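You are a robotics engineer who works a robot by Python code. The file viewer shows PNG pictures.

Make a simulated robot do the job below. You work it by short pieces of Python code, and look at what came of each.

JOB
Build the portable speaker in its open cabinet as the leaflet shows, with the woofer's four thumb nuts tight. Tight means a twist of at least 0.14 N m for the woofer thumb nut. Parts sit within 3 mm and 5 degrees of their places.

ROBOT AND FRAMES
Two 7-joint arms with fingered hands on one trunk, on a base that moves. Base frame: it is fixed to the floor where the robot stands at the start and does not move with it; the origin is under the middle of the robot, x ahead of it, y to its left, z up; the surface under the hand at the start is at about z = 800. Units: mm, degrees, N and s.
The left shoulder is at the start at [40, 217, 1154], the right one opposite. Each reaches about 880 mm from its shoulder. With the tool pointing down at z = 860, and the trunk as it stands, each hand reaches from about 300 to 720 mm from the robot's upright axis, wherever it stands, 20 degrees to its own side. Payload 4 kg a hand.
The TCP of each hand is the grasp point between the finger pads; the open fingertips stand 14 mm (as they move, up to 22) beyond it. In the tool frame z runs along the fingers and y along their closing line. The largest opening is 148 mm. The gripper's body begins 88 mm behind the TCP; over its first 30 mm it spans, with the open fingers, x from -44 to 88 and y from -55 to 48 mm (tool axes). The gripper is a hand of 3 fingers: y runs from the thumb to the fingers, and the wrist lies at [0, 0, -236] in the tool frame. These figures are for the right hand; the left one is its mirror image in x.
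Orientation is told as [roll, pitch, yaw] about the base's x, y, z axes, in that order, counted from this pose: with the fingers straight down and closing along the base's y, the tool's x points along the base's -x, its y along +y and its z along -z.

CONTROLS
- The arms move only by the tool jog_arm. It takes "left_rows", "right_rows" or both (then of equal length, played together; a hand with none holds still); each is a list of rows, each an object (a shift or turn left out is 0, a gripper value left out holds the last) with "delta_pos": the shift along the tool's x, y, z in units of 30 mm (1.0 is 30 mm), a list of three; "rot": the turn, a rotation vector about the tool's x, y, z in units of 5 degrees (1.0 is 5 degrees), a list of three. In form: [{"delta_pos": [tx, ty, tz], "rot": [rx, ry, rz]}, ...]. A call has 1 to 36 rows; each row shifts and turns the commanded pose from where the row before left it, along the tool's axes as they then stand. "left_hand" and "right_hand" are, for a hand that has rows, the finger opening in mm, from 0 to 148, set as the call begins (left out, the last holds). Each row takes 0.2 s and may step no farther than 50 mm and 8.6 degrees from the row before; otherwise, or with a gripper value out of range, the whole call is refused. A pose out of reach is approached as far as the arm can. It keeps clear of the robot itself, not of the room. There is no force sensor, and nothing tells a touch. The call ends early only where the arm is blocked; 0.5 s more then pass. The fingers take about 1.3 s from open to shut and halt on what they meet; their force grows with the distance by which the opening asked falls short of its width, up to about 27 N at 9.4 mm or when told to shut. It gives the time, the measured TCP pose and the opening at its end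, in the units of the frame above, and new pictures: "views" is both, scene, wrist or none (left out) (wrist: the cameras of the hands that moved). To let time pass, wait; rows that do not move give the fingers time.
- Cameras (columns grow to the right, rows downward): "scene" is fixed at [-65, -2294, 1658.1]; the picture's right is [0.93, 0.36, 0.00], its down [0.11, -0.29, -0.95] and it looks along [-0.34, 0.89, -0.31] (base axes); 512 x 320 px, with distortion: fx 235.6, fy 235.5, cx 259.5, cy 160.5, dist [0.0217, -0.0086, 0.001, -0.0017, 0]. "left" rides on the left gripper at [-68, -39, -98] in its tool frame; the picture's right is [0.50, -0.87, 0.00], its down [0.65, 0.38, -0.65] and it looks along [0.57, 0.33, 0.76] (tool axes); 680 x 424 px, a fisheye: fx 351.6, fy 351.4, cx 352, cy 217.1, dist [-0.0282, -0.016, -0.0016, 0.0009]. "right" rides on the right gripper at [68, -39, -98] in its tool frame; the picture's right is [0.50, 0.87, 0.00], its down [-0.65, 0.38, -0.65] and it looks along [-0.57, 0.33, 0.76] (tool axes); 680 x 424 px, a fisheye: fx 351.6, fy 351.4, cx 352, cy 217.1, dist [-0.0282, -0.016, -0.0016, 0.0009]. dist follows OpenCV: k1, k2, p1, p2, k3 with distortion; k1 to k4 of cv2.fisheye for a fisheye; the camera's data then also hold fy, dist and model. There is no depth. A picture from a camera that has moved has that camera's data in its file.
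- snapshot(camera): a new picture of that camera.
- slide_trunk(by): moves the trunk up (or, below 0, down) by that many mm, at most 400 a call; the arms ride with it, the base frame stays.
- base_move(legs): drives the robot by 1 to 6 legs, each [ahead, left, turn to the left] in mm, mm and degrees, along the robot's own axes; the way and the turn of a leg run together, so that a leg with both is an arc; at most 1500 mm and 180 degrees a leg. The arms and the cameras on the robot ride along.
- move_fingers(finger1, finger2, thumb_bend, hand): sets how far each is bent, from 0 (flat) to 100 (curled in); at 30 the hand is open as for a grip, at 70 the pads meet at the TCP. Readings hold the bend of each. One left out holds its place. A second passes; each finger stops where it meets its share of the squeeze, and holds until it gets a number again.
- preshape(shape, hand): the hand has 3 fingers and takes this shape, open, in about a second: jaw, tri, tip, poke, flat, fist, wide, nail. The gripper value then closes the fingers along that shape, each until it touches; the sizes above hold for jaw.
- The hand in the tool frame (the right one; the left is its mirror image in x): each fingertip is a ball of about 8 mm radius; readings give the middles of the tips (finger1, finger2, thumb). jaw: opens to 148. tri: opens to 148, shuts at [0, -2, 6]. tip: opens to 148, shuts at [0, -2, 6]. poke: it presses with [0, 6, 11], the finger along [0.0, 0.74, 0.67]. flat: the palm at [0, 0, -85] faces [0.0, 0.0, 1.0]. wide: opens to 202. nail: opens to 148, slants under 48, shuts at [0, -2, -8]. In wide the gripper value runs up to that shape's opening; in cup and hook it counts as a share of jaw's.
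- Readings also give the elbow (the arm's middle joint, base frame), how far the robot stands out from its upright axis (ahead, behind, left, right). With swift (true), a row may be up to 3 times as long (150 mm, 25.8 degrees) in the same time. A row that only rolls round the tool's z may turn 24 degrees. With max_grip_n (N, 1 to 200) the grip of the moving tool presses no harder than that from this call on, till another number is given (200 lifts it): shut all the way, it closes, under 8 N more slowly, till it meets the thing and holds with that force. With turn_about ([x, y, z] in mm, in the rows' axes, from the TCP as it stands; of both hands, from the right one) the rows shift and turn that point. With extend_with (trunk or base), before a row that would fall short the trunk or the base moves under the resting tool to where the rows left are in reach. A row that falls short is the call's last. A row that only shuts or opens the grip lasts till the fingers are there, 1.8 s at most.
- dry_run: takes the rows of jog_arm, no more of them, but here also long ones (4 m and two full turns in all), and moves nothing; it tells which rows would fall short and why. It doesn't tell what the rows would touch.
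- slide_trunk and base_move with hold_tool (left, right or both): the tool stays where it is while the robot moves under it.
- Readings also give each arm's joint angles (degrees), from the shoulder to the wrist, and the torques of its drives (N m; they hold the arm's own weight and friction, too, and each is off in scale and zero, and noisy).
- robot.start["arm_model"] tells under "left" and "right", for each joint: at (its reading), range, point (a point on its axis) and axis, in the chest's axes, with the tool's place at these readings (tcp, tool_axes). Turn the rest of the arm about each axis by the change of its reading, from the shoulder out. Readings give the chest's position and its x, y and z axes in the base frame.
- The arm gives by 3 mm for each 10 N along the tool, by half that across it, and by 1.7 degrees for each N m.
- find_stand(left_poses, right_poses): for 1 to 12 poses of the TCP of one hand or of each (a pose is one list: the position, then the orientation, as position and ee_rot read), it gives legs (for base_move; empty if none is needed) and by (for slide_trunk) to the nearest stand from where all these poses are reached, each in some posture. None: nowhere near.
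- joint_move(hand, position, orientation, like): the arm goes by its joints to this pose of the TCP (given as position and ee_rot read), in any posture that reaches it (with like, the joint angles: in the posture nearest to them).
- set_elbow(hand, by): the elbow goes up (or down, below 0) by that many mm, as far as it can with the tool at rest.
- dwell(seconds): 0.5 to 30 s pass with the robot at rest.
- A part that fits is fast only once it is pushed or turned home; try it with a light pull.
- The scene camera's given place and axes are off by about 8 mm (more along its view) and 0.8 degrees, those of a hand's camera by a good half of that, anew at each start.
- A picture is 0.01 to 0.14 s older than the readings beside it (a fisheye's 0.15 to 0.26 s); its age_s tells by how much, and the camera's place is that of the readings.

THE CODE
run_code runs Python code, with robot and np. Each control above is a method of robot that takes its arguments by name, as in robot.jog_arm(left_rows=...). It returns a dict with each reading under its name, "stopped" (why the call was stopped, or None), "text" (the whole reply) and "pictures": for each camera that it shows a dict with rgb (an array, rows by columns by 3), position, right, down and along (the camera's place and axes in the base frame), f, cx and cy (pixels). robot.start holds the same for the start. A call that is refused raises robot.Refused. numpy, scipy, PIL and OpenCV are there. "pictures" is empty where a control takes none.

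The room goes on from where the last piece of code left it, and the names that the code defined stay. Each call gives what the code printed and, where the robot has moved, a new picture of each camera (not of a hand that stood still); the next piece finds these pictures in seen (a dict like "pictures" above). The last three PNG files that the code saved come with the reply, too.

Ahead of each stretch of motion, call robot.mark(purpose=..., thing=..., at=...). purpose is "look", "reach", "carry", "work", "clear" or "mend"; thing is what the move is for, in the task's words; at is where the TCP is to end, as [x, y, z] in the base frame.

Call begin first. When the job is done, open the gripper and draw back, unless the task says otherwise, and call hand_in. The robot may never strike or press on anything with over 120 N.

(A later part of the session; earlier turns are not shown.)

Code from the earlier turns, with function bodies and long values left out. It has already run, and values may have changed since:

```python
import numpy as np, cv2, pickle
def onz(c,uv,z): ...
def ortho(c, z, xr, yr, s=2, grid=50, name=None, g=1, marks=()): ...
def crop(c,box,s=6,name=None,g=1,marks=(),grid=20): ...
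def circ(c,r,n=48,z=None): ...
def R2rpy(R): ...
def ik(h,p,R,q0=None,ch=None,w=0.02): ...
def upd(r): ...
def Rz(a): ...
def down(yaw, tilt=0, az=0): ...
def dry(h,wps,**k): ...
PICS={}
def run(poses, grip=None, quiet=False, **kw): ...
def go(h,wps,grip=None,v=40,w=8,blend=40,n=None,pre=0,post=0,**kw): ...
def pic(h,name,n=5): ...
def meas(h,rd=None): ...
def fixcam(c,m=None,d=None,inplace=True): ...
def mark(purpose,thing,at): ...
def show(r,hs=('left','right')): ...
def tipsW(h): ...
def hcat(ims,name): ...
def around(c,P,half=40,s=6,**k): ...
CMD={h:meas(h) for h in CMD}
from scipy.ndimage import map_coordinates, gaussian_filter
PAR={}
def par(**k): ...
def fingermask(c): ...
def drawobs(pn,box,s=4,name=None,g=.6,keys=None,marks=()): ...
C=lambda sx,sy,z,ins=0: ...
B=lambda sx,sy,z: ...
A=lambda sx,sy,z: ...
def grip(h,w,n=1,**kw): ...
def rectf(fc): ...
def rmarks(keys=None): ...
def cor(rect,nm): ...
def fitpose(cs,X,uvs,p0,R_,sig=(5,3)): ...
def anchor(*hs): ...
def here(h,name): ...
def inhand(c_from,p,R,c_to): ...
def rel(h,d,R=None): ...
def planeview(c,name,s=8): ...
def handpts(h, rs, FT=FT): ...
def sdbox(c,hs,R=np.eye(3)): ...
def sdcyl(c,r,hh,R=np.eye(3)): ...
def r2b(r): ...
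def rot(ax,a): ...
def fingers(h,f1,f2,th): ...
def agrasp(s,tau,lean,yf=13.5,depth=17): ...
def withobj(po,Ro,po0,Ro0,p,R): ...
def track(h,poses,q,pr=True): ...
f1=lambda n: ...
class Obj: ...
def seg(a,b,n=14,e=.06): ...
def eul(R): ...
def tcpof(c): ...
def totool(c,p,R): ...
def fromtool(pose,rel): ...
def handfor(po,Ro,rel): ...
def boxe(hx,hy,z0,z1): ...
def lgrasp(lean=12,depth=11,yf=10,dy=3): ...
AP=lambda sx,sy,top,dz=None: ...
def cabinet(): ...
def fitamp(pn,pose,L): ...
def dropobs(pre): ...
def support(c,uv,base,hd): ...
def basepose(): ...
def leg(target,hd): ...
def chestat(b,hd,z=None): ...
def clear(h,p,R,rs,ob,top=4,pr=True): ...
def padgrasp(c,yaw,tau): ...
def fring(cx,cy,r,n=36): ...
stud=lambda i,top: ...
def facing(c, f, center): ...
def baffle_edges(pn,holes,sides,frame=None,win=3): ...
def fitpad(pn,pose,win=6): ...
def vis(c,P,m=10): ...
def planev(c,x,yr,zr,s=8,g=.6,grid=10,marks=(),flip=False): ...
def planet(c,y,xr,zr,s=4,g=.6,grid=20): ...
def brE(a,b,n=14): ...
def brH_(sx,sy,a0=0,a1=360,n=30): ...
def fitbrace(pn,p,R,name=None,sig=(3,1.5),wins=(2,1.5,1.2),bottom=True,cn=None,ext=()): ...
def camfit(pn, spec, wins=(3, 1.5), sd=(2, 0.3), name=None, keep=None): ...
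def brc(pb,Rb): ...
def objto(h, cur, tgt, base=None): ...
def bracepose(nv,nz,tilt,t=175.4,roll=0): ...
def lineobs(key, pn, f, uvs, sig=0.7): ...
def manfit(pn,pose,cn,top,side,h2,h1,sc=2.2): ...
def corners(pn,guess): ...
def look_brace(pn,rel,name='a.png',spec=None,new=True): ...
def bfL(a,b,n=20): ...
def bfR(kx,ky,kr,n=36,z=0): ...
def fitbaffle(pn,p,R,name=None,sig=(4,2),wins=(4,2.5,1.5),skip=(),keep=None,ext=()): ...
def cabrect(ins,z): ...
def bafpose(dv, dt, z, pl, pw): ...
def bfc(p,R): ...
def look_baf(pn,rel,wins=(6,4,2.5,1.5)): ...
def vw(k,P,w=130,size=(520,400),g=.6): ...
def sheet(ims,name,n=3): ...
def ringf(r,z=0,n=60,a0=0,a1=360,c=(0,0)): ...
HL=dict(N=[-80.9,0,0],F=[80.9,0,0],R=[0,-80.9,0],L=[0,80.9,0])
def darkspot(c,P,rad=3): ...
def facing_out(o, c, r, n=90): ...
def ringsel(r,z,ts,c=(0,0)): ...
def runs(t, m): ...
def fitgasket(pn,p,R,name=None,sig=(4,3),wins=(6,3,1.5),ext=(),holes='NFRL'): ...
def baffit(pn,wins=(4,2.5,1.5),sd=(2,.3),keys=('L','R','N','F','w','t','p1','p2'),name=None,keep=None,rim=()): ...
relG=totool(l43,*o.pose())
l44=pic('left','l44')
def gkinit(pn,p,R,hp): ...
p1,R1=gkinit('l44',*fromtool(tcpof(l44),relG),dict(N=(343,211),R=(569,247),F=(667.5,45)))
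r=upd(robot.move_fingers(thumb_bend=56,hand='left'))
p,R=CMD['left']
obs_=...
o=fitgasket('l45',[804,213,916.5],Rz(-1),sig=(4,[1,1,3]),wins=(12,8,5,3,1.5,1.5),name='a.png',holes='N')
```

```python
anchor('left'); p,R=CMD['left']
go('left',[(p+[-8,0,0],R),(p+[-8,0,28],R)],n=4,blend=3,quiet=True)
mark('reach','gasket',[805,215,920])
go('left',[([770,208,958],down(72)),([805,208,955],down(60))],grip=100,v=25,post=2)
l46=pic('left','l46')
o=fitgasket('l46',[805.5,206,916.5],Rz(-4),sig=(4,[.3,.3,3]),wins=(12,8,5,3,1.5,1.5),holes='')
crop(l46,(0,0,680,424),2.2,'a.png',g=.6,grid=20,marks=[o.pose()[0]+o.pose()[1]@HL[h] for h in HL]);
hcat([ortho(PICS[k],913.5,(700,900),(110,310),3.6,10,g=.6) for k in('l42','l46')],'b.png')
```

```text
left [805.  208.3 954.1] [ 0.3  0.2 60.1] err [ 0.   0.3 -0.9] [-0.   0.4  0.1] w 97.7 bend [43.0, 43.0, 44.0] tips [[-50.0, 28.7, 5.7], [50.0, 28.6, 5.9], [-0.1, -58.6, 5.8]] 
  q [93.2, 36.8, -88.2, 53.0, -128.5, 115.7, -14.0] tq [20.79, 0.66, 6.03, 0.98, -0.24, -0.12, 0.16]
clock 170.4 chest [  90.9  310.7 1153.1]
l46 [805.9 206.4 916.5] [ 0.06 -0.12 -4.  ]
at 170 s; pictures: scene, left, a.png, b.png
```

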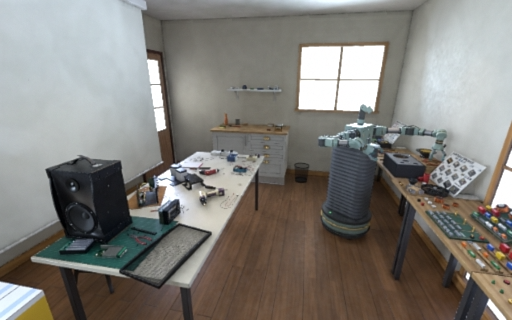

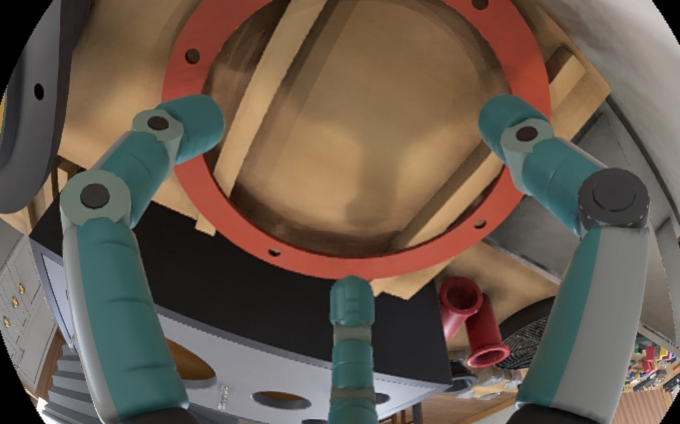

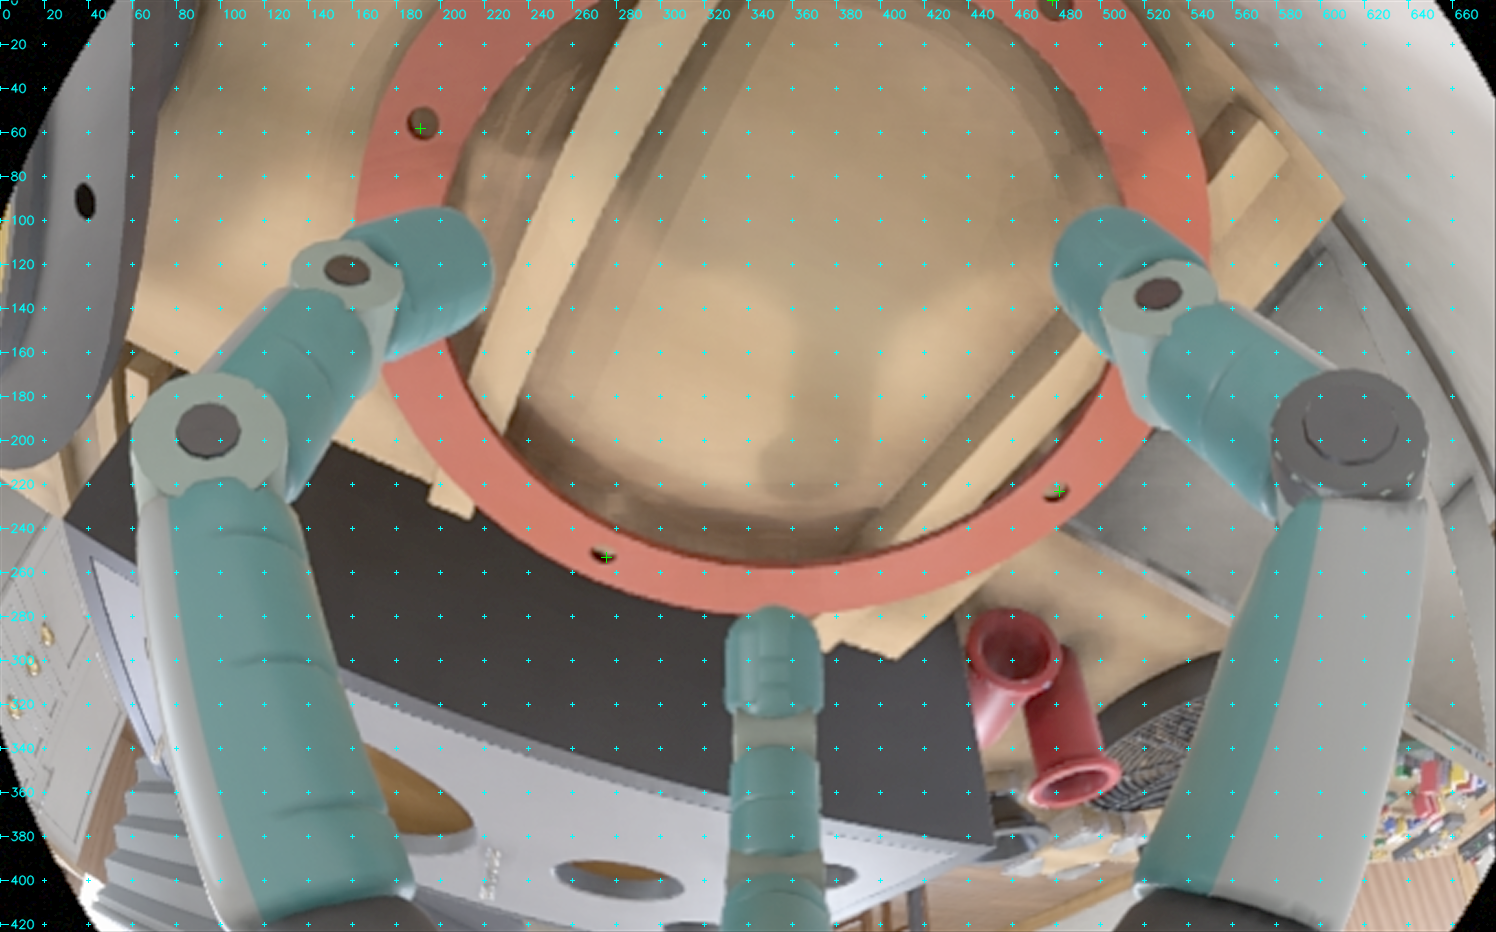

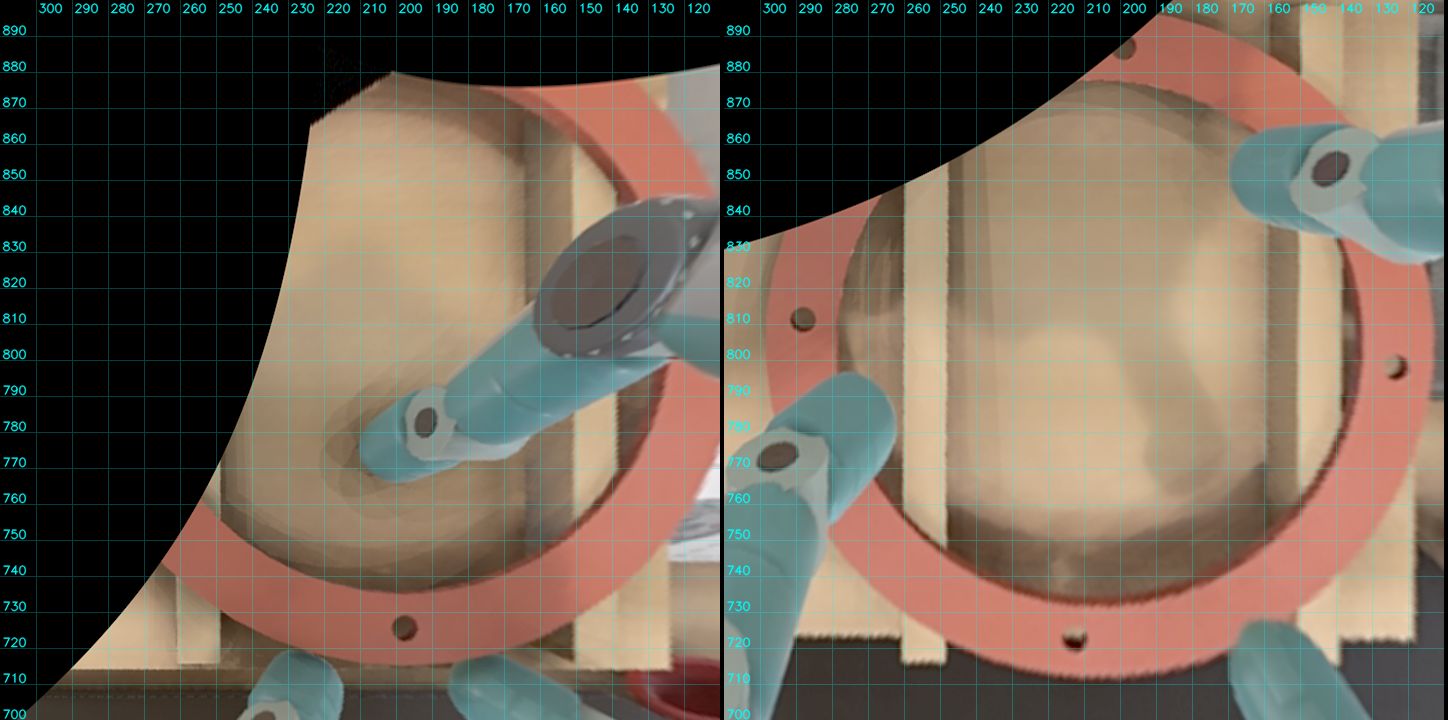

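```python
o=fitgasket('l46',[805.9,206.4,916.5],Rz(-4.7),sig=(4,[.3,.3,3]),wins=(3,2,1.5),holes='NRL'); pg,Rg=o.pose()
p,R=CMD['left']; m=meas('left')[0]; R2=rot([0,1,0],-.3)@R
off=p-m
go('left',[(np.array([805.9,208.5,926])+off,R2)],n=3,quiet=True)
p1=np.array([805.9,208.5,926])+off
run({'left':[(p1+[0,4.5,-.5],R2),(p1+[0,9,-2],R2),(p1+[0,10,-7.7],R2),(p1+[0,10,-7.7],R2)]})
print(tipsW('left').round(1))
l47=pic('left','l47')
o=fitgasket('l47',pg+[0,5,0],Rg,sig=(4,[1,1,3]),wins=(12,8,5,3,1.5,1.5),holes='NRL')
print(((tipsW('left')-o.pose()[0])@o.pose()[1]).round(1))
drawobs('l47',(0,0,680,424),2.2,'a.png',keys=lambda k:k[0].startswith(o.n+':'));
```

```text
l46 [805.9 206.5 916.4] [ 0.1  -0.15 -4.68]
left [806.4 220.7 918.9] [-0.7  0.1 60. ] err [ 0.5  2.5 -0.3] [-0.4 -0.3 -0. ] w 100.6 bend [43.0, 43.0, 43.0] tips [[-50.5, 29.7, 7.3], [50.0, 28.6, 5.9], [-0.1, -58.6, 5.8]] 
  q [88.9, 39.5, -86.6, 56.7, -128.4, 111.0, -10.5] tq [19.57, 1.25, 6.58, 0.82, -0.22, -0.01, 0.18]
clock 173.6 chest [  90.8  311.  1153.1]
[[806.  279.2 911.1]
 [756.7 191.7 912.7]
 [857.3 191.5 913.8]]
l47 [804.6 216.5 916.5] [ 0.15 -0.34 -6.18]
[[ -5.4  62.5  -5.5]
 [-45.  -29.8  -3.5]
 [ 55.  -19.2  -3. ]]
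at 174 s; pictures: scene, left, a.png
```

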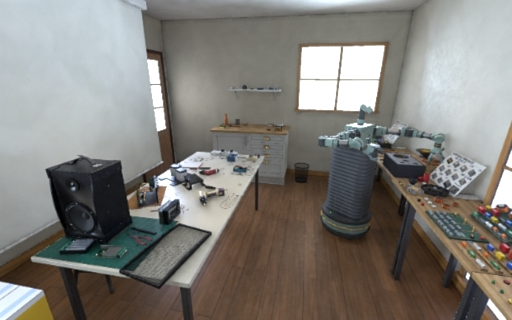

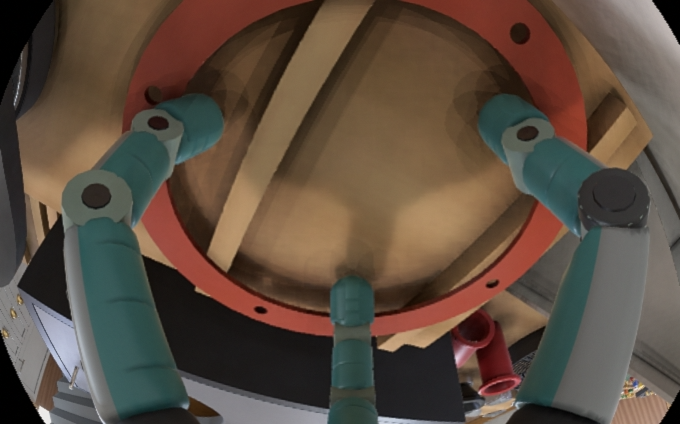

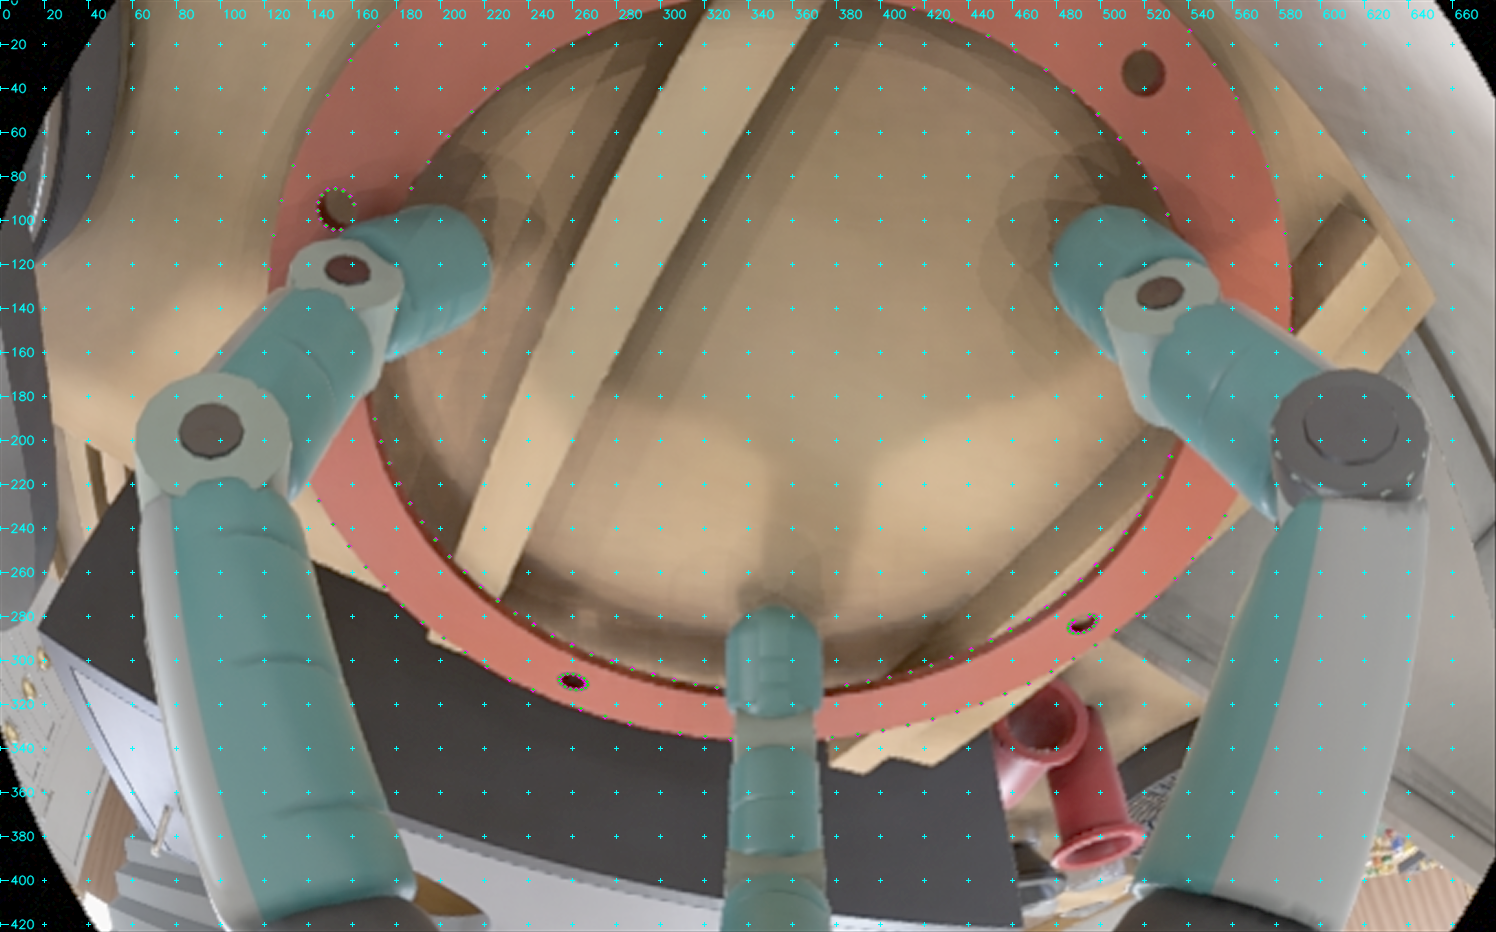

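```python
p,R=CMD['left']
run({'left':[(p+[-.5,-1.5,0],R)]*3},{'left':120})
mark('carry','gasket',[530,275,942])
go('left',[(p+[-.5,-1.5,20],R)],n=3,post=2)
l48=pic('left','l48')
o=fitgasket('l48',meas('left')[0]+[0,0,-2],Rz(-6.2),sig=(4,[3,3,3]),wins=(12,8,5,3,1.5,1.5),holes='NRF')
print(((tipsW('left')-o.pose()[0])@o.pose()[1]).round(1)); relG=totool(l48,*o.pose())
drawobs('l48',(0,0,680,424),2.2,'a.png',keys=lambda k:k[0].startswith(o.n+':'));
```

```text
left [804.5 217.3 919.2] [-0.6  0.1 60. ] err [-0.9  0.5  0. ] [-0.4 -0.2 -0. ] w 115.4 bend [40.0, 40.0, 40.0] tips [[-54.8, 30.9, 6.7], [54.9, 32.3, 7.5], [0.0, -64.3, 5.4]] 
  q [89.0, 39.2, -86.7, 56.4, -128.4, 111.1, -10.6] tq [19.08, 1.25, 6.57, 1.54, 0.01, -0.17, 0.23]
clock 174.9 chest [  90.6  311.2 1153.2]
left [805.2 219.4 939. ] [-0.7  0.1 60. ] err [-0.2  2.7 -0.2] [-0.4 -0.3 -0. ] w 114.5 bend [40.0, 40.0, 39.0] tips [[-55.3, 32.1, 7.3], [54.9, 32.3, 7.5], [0.0, -64.3, 5.4]] 
  q [91.2, 39.2, -87.5, 56.4, -128.3, 113.0, -11.6] tq [20.48, 0.38, 6.49, 0.79, -0.13, -0.1, 0.22]
clock 176.6 chest [  90.8  311.  1153.1]
l48 [806.5 218.5 934.8] [ 0.04 -0.24 -5.93]
[[ -8.2  64.3  -3.6]
 [-53.3 -36.2  -3.4]
 [ 57.3 -25.5  -0.7]]
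at 177 s; pictures: scene, left, a.png
```

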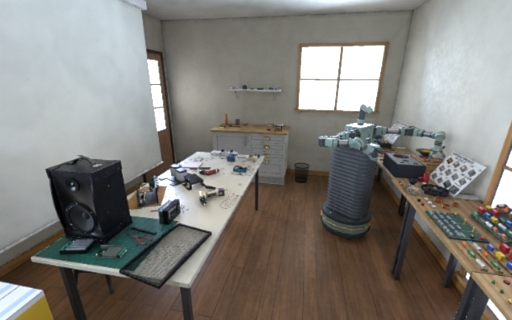

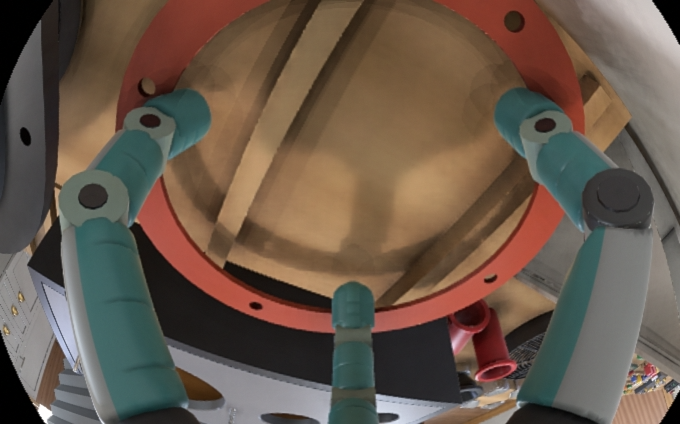

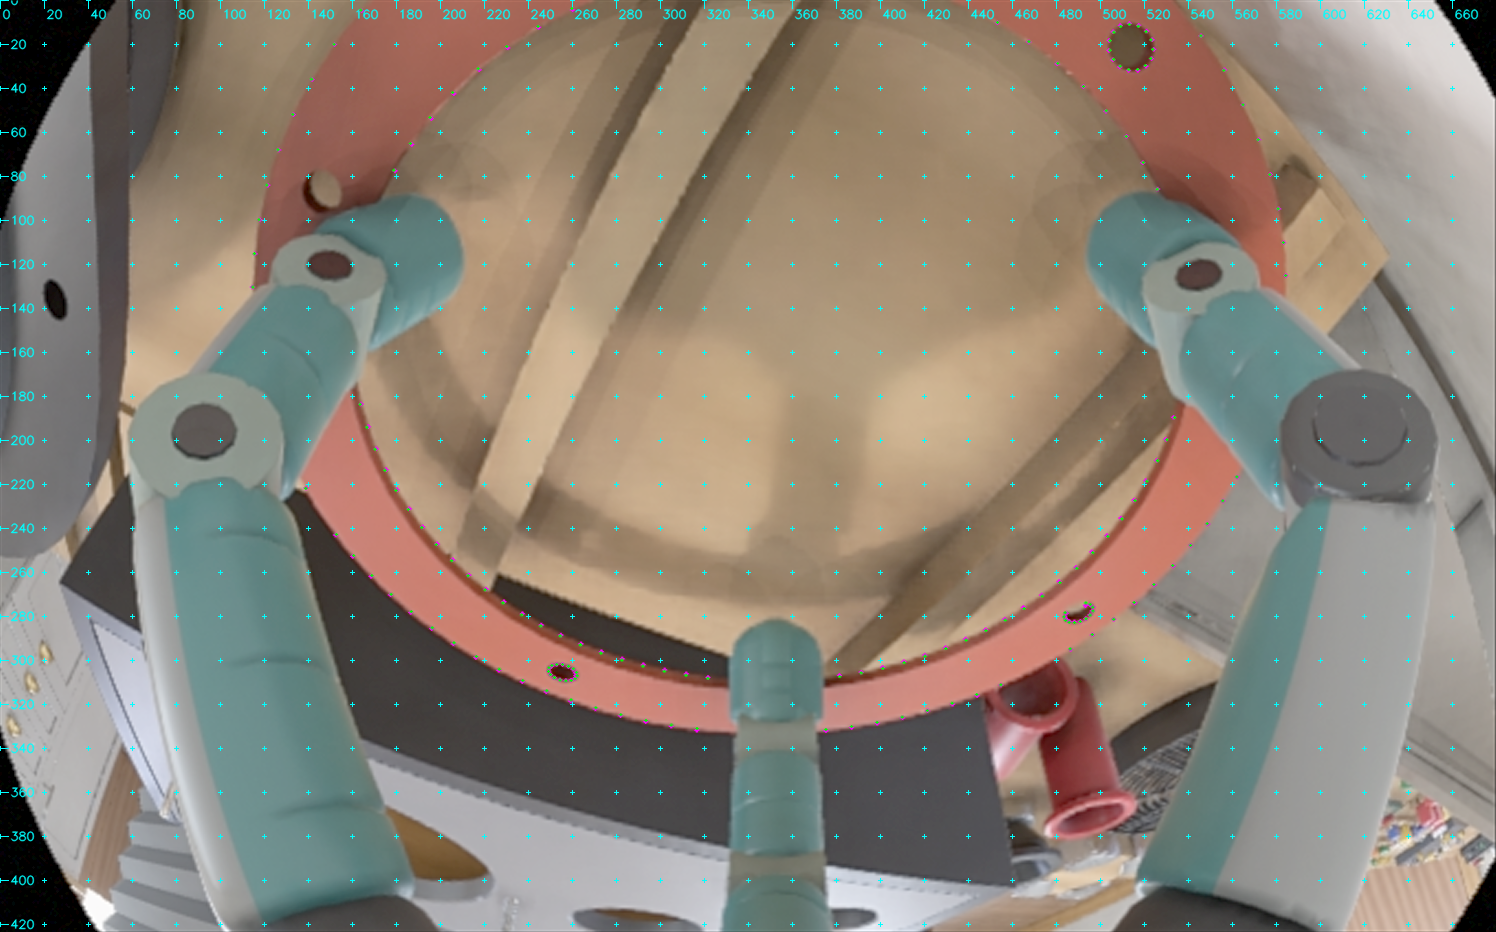

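```python
anchor('left')
wc=np.array([530.1,199.8,934.8])+Rz(-90.2)@[PAR['fwx'],0,0]; print(wc)
pT,RT=handfor([wc[0],wc[1],968],Rz(-.2),relG); print(pT.round(1),R2rpy(RT).round(1))
wp=[([775,197,955],None),([715,205,995],RT),([pT[0]+10,pT[1]-3,995],RT),(pT,RT)]
r=dry('left',wp,v=32)
if 'every row' in r['text']:
    go('left',wp,v=32,blend=25,post=2)
    l49=pic('left','l49')
    o=fitgasket('l49',*fromtool(tcpof(l49),relG),sig=(4,[3,3,3]),wins=(8,5,3,1.5,1.5),holes='NRF')
    relG2=totool(l49,*o.pose()); print(relG2[0].round(1),relG[0].round(1),eul(relG2[1]@relG[1].T))
    studs={h:wc+Rz(-.2)@HL[h] for h in HL}
    smk=[np.linspace(s,s+[0,0,24.4],3) for s in studs.values()]
    drawobs('l49',(0,0,680,424),2.2,'a.png',keys=lambda k:k[0].startswith(o.n+':'),marks=smk+[circ(wc,71.3)]);
```

```text
[530.36186817 274.81940105 934.8       ]
[528.9 275.6 972.2] [-0.5  0.2 65.7]
13 rows: every row is in reach
left fingertips at the last pose, as now bent (base frame): [[459.0, 420.0, 965.0], [431.0, 314.0, 966.0], [538.0, 342.0, 967.0]]
left [527.5 275.9 971.8] [ 0.   0.  65.7] err [-1.4  0.3 -0.4] [ 0.4  0.4 -0. ] w 114.7 bend [39.0, 39.0, 40.0] tips [[-54.2, 32.0, 7.4], [54.5, 33.3, 6.8], [0.0, -63.0, 6.0]] 
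  q [86.1, 55.0, -72.3, 130.9, -128.1, 128.2, 44.6] tq [12.92, 2.33, 7.12, -0.25, -0.13, -0.14, 0.16]
clock 179.8 chest [  90.4  310.9 1151.6]
l49 [526.4 277.1 969.3] [ 0.35  0.05 -0.21]
[-0.6  1.5  2.5] [ 0.1 -1.6  4.2] [ 0.32 -0.06 -0.02]
at 180 s; pictures: scene, left, a.png
```

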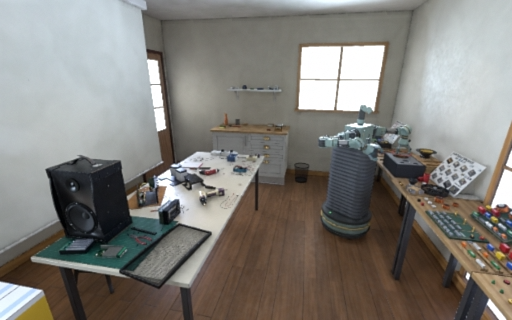

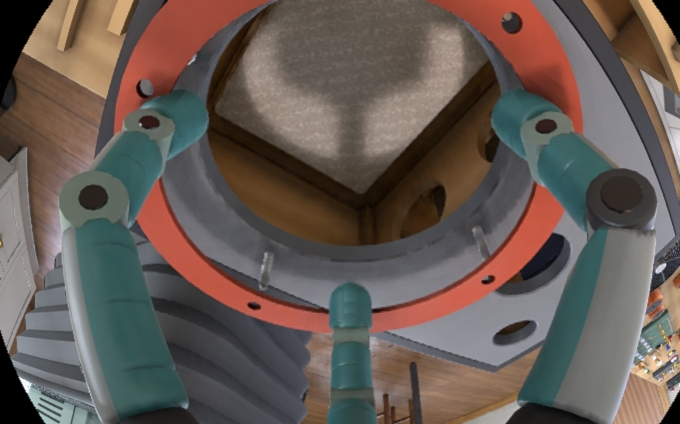

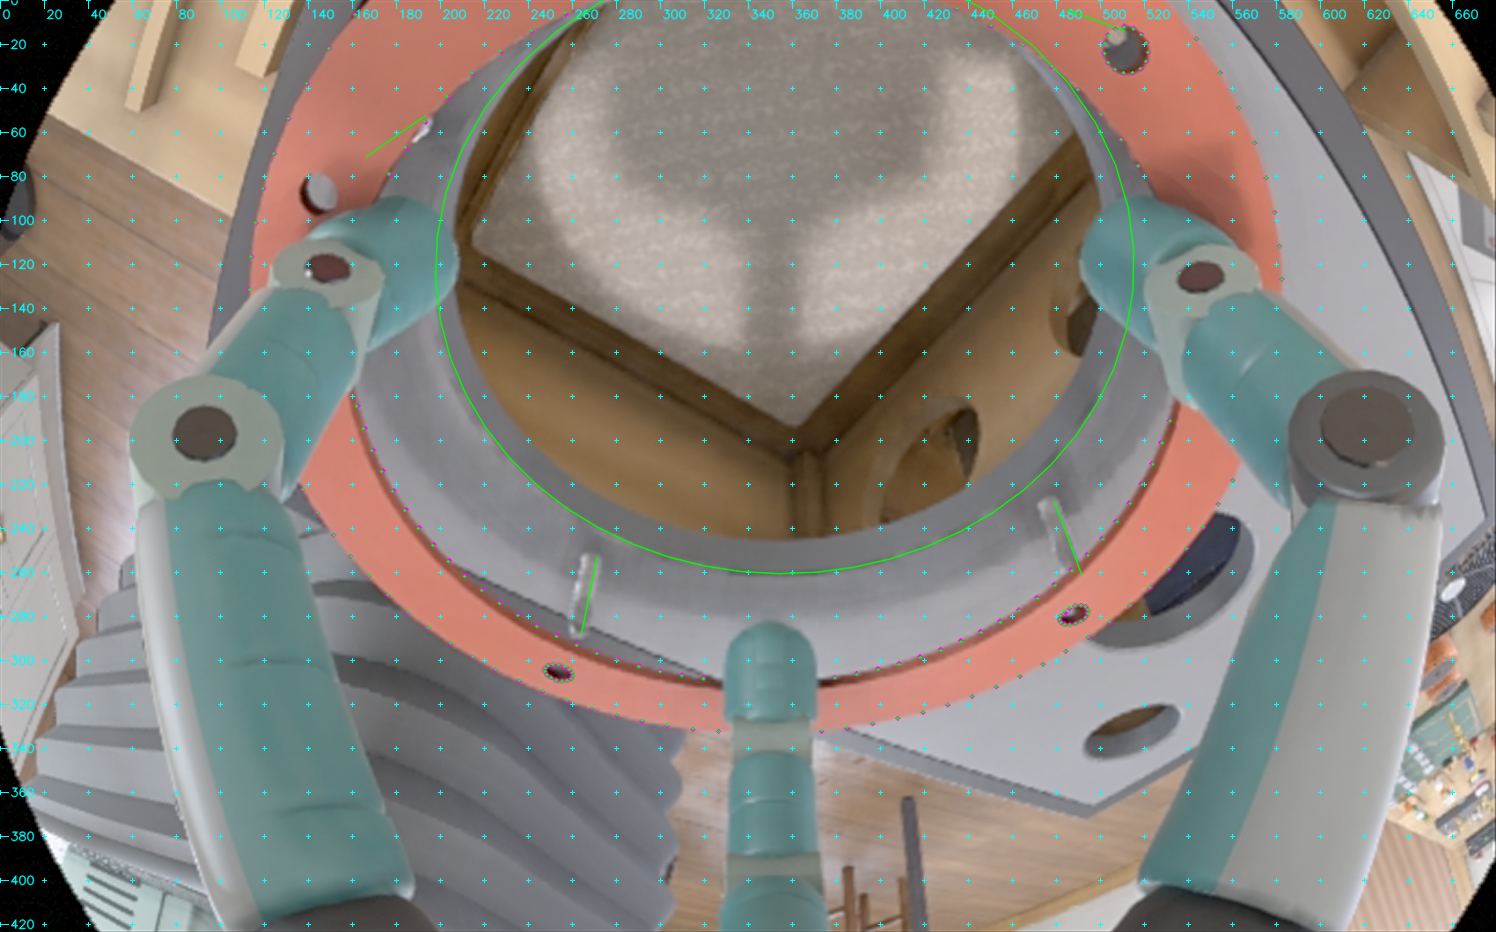

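```python
def redmask(c):
    a=gaussian_filter(c['rgb'].astype(float),(1,1,0)); m=(a[...,0]>1.9*a[...,1])&(a[...,0]>40)
    return cv2.dilate(m.astype(np.uint8),np.ones((7,7),np.uint8))>0
def look_gasket(pn,rel,new=True,keys=('L','R','N','F','w','t','p2'),rim='FRN',wins=(5,3,2,1.5),d0=None):
    c=pic('left',pn) if new else PICS[pn]; M=redmask(c)
    if d0 is not None: c['d']=d0.copy(); fixcam(c)
    baffit(pn,keys=keys,rim=rim,wins=wins,keep=lambda uv:not M[int(uv[1]),int(uv[0])],sd=(3,.3))
    o=fitgasket(pn,*fromtool(tcpof(c),rel),sig=(4,[3,3,3]),wins=(5,3,1.5,1.5),holes='NRF')
    p,R=o.pose(); print({h:(p+R@HL[h]-studs[h]).round(1).tolist() for h in HL})
    drawobs(pn,(0,0,680,424),2.2,'a.png',marks=smk)
    return (p,R),totool(c,p,R)
cur,relG2=look_gasket('l49',relG2,new=False)
```

```text
l49 [ 0.5  -0.27  0.31 -0.11  0.1   0.2 ]; 
rms 0.58 bad: [(('cft', 'l49'), 0.8)]
l49 [526.9 276.8 969.6] [ 0.25  0.14 -0.01]
{'N': [-3.5, 1.7, 35.0], 'F': [-3.5, 2.2, 34.6], 'R': [-3.2, 2.0, 34.5], 'L': [-3.7, 2.0, 35.2]}
at 180 s; pictures: a.png
```

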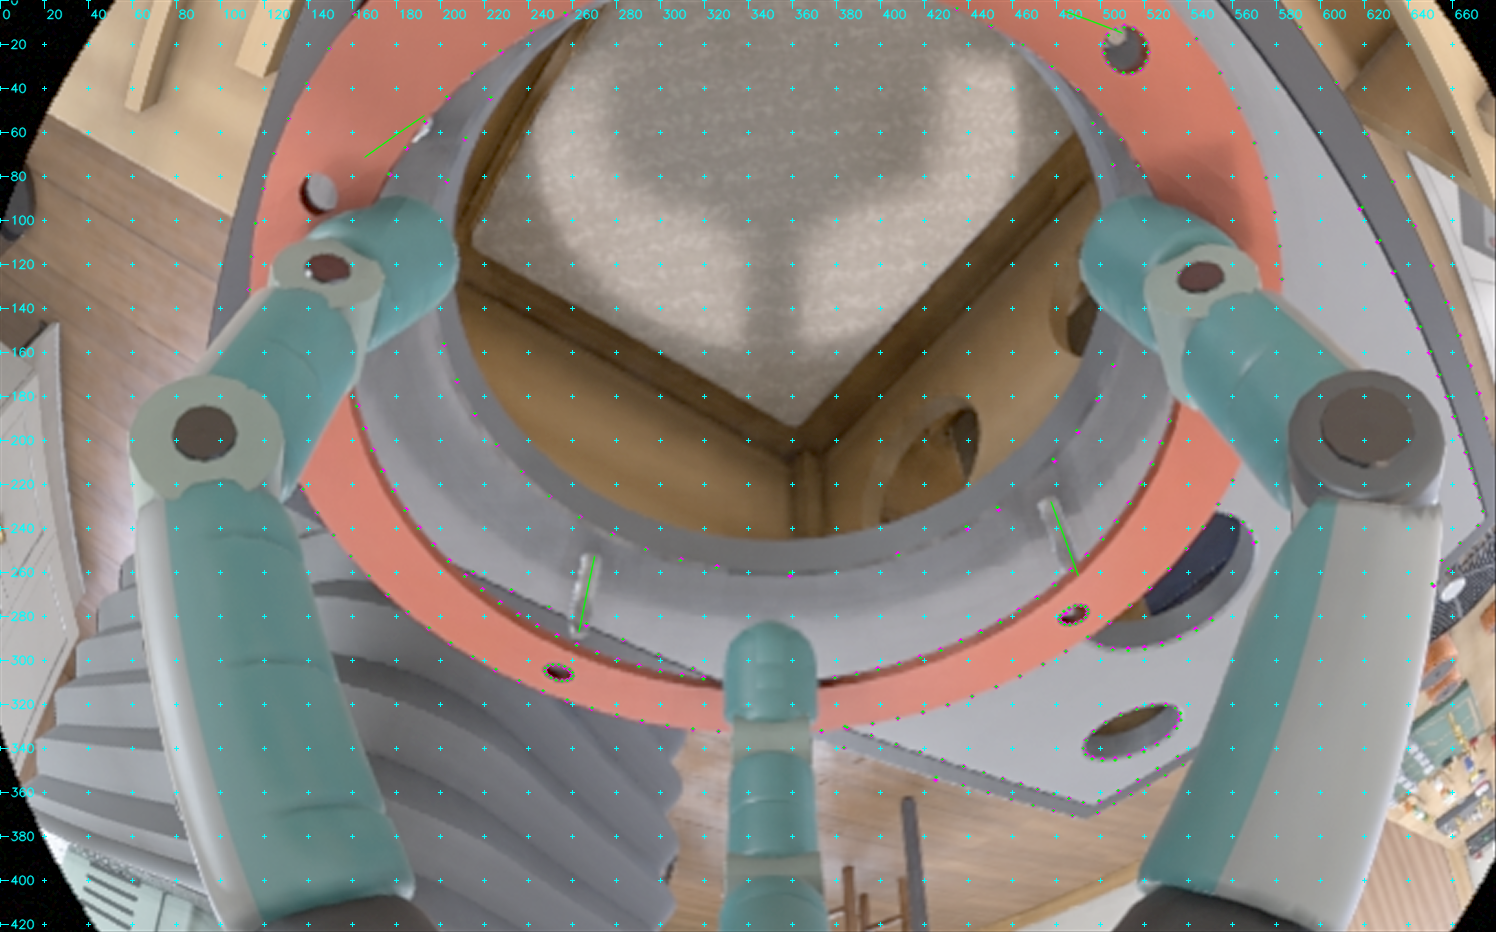

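```python
c=l49
ims=[around(c,studs[h]+[0,0,12],22,8.5,g=.6,marks=[np.linspace(studs[h],studs[h]+[0,0,24.4],3),circ(studs[h],2.5),circ(studs[h]+[0,0,24.4],2.5)],grid=10) for h in HL]
hcat(ims,'a.png')
c=PICS['l39']
ims=[around(c,studs[h]+[0,0,12],44,4.2,g=.6,marks=[np.linspace(studs[h],studs[h]+[0,0,24.4],3),circ(studs[h],2.5),circ(studs[h]+[0,0,24.4],2.5)],grid=10) for h in 'NRL']
c=PICS['l42']
ims+=[around(c,studs['F']+[0,0,12],44,4.2,g=.6,marks=[np.linspace(studs[h],studs[h]+[0,0,24.4],3) for h in HL],grid=10)]
hcat(ims,'b.png'); print(studs)
```

```text
{'N': array([449.46236104, 275.10179475, 934.8       ]), 'F': array([611.2613753 , 274.53700735, 934.8       ]), 'R': array([530.07947447, 193.91989392, 934.8       ]), 'L': array([530.64426187, 355.71890818, 934.8       ])}
at 180 s; pictures: a.png, b.png
```

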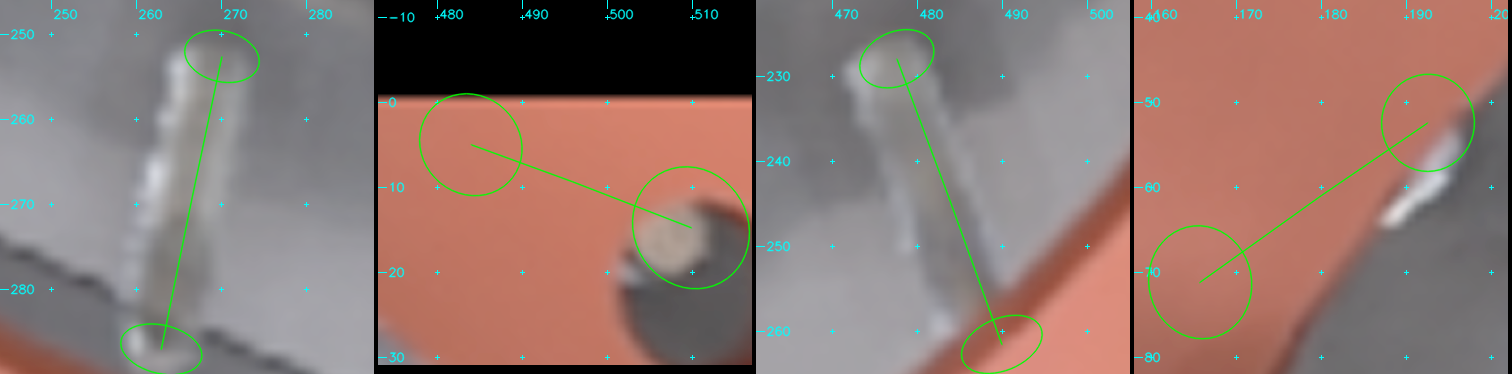

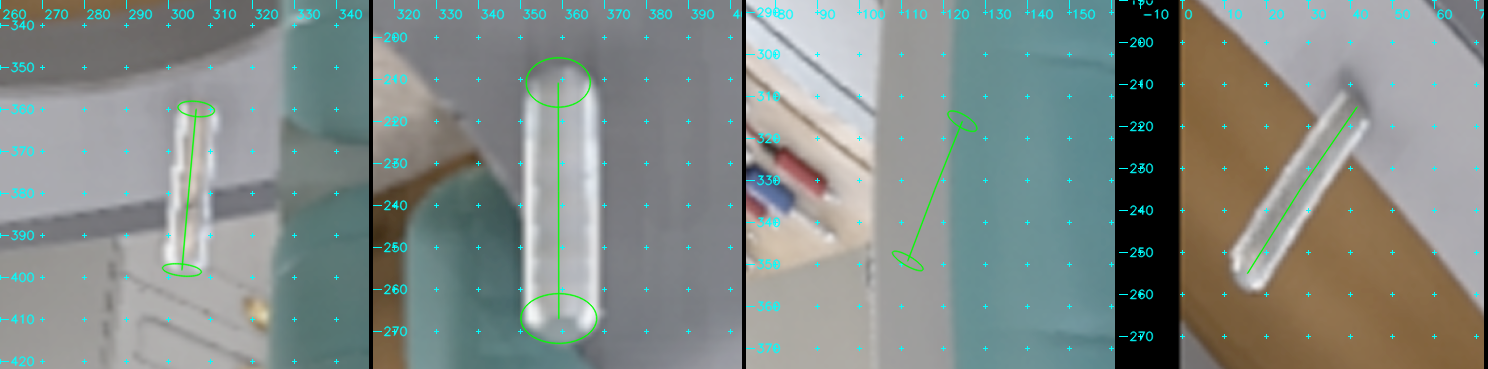

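```python
so=np.array([-.8,.5,0])
t=objto('left',cur,(np.r_[(wc+so)[:2],964.5],Rz(-.2)))
run({'left':[t]*3})
cur,relG3=look_gasket('l50',relG2,d0=l49['d'])
c=PICS['l50']
hcat([around(c,studs[h]+[0,0,20],22,8.5,g=.6,marks=[circ(studs[h]+so,2.5),circ(studs[h]+so+[0,0,24.4],1.5)],grid=10) for h in HL],'b.png')
```

```text
left [530.2 274.3 966.8] [-0.4  0.3 65.8] err [-1.4  0.2 -0.3] [0.2 0.3 0.3] w 114.6 bend [39.0, 39.0, 40.0] tips [[-54.2, 32.0, 7.4], [54.5, 33.3, 6.8], [0.0, -63.0, 6.0]] 
  q [85.2, 55.1, -72.5, 130.6, -128.7, 127.1, 44.6] tq [13.07, 2.45, 6.85, 0.4, -0.23, -0.09, 0.25]
clock 180.6 chest [  90.5  310.9 1151.6]

l50 [ 0.69  0.47  1.29  0.15  0.21 -0.16]; 
rms 0.67 bad: [(('cfw', 'l50'), 0.9), (('cfrF', 'l50'), 1.2)]
l50 [530.7 274.4 965. ] [-0.02  0.08 -0.34]
{'N': [0.4, -0.2, 30.3], 'F': [0.4, -0.6, 30.1], 'R': [0.2, -0.4, 30.2], 'L': [0.6, -0.4, 30.2]}
at 181 s; pictures: scene, left, a.png, b.png
```

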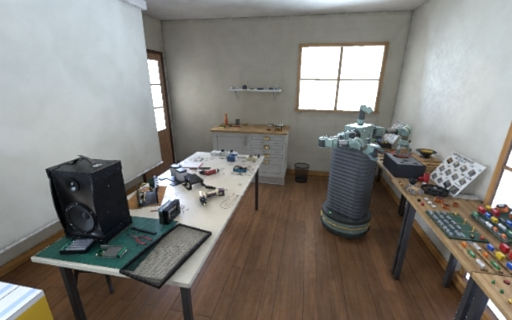

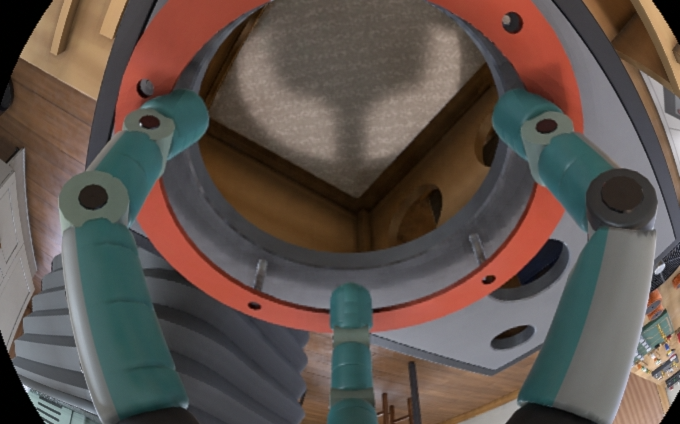

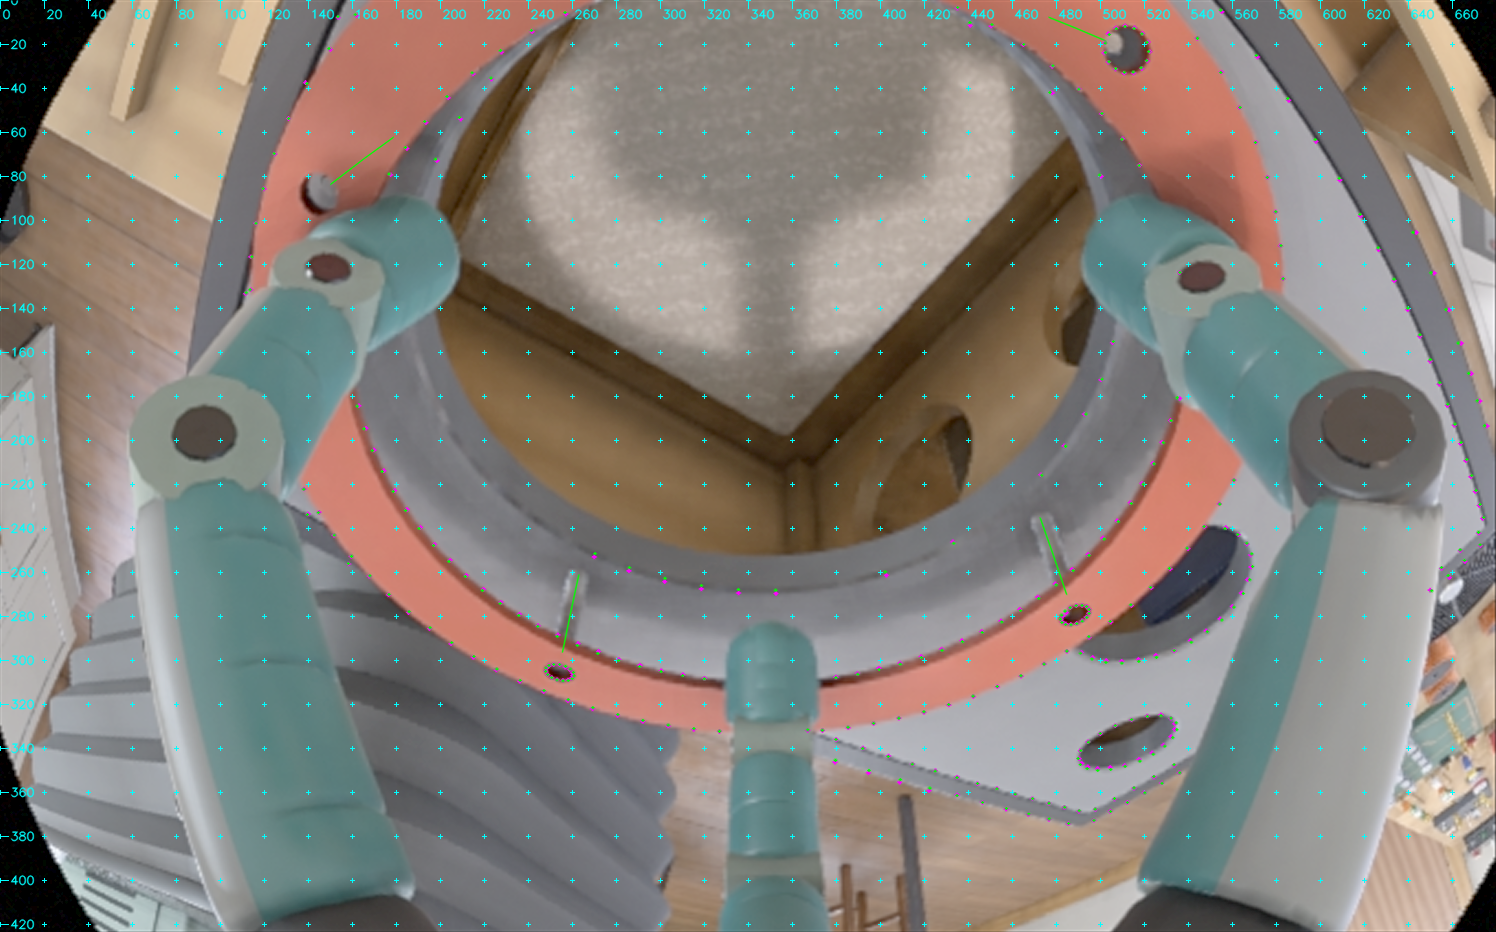

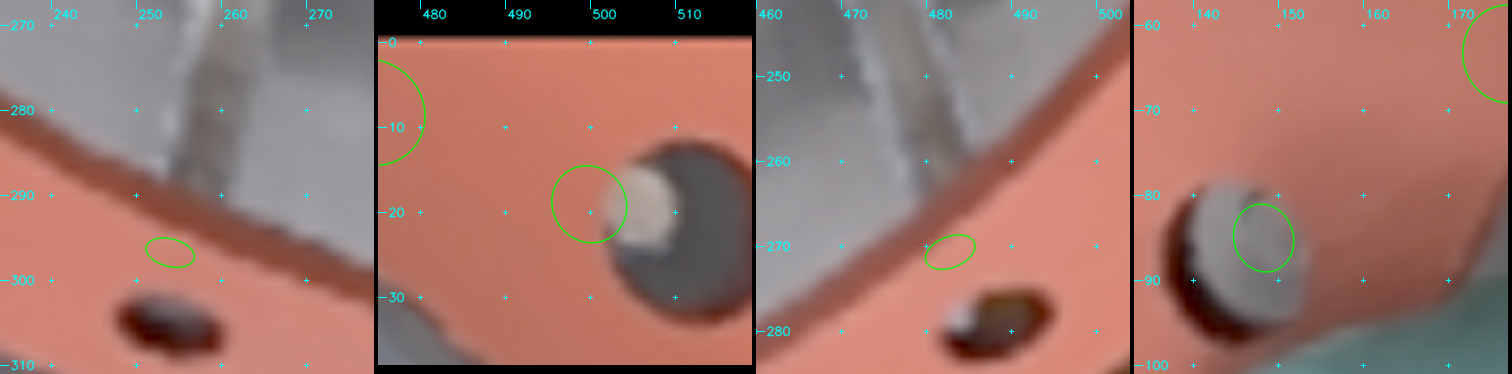

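```python
c=PICS['l50']; print(onz(c,(505.5,19.5),959.2)-(cur[0]+cur[1]@HL['F']))
p,R=CMD['left']
run({'left':[(p+[0,0,-3],R),(p+[0,0,-6],R),(p+[0,0,-9],R),(p+[0,0,-9],R),(p+[0,0,-9],R)]})
cur,relG4=look_gasket('l51',relG3,d0=c['d']); print(relG4[0].round(1),relG3[0].round(1))
c=PICS['l51']
hcat([around(c,studs[h]+[0,0,20],22,8.5,g=.6,grid=10) for h in HL],'b.png')
```

```text
[ 0.11000663 -0.35538202 -5.68345186]
left [531.  272.6 958.2] [-0.4  0.3 65.8] err [-0.6 -1.6  0.1] [0.2 0.3 0.3] w 114.5 bend [40.0, 40.0, 40.0] tips [[-54.9, 32.5, 6.9], [55.1, 32.0, 6.5], [0.0, -63.9, 5.3]] 
  q [84.0, 55.1, -72.8, 130.9, -129.5, 126.2, 45.2] tq [13.25, 1.86, 6.24, 0.34, -0.2, -0.16, 0.18]
clock 181.7 chest [  90.5  310.8 1151.6]

l51 [ 0.87 -0.55  0.86  0.16  0.09 -0.16]; 
rms 0.54 bad: [(('cfrF', 'l51'), 1.1)]
l51 [531.2 273.4 956.7] [ 0.13  0.23 -0.48]
{'N': [0.8, -1.0, 22.2], 'F': [0.8, -1.8, 21.6], 'R': [0.4, -1.4, 21.7], 'L': [1.2, -1.4, 22.1]}
[-1.   1.2  2.4] [ 0.4 -0.   3.1]
at 182 s; pictures: scene, left, a.png, b.png
```

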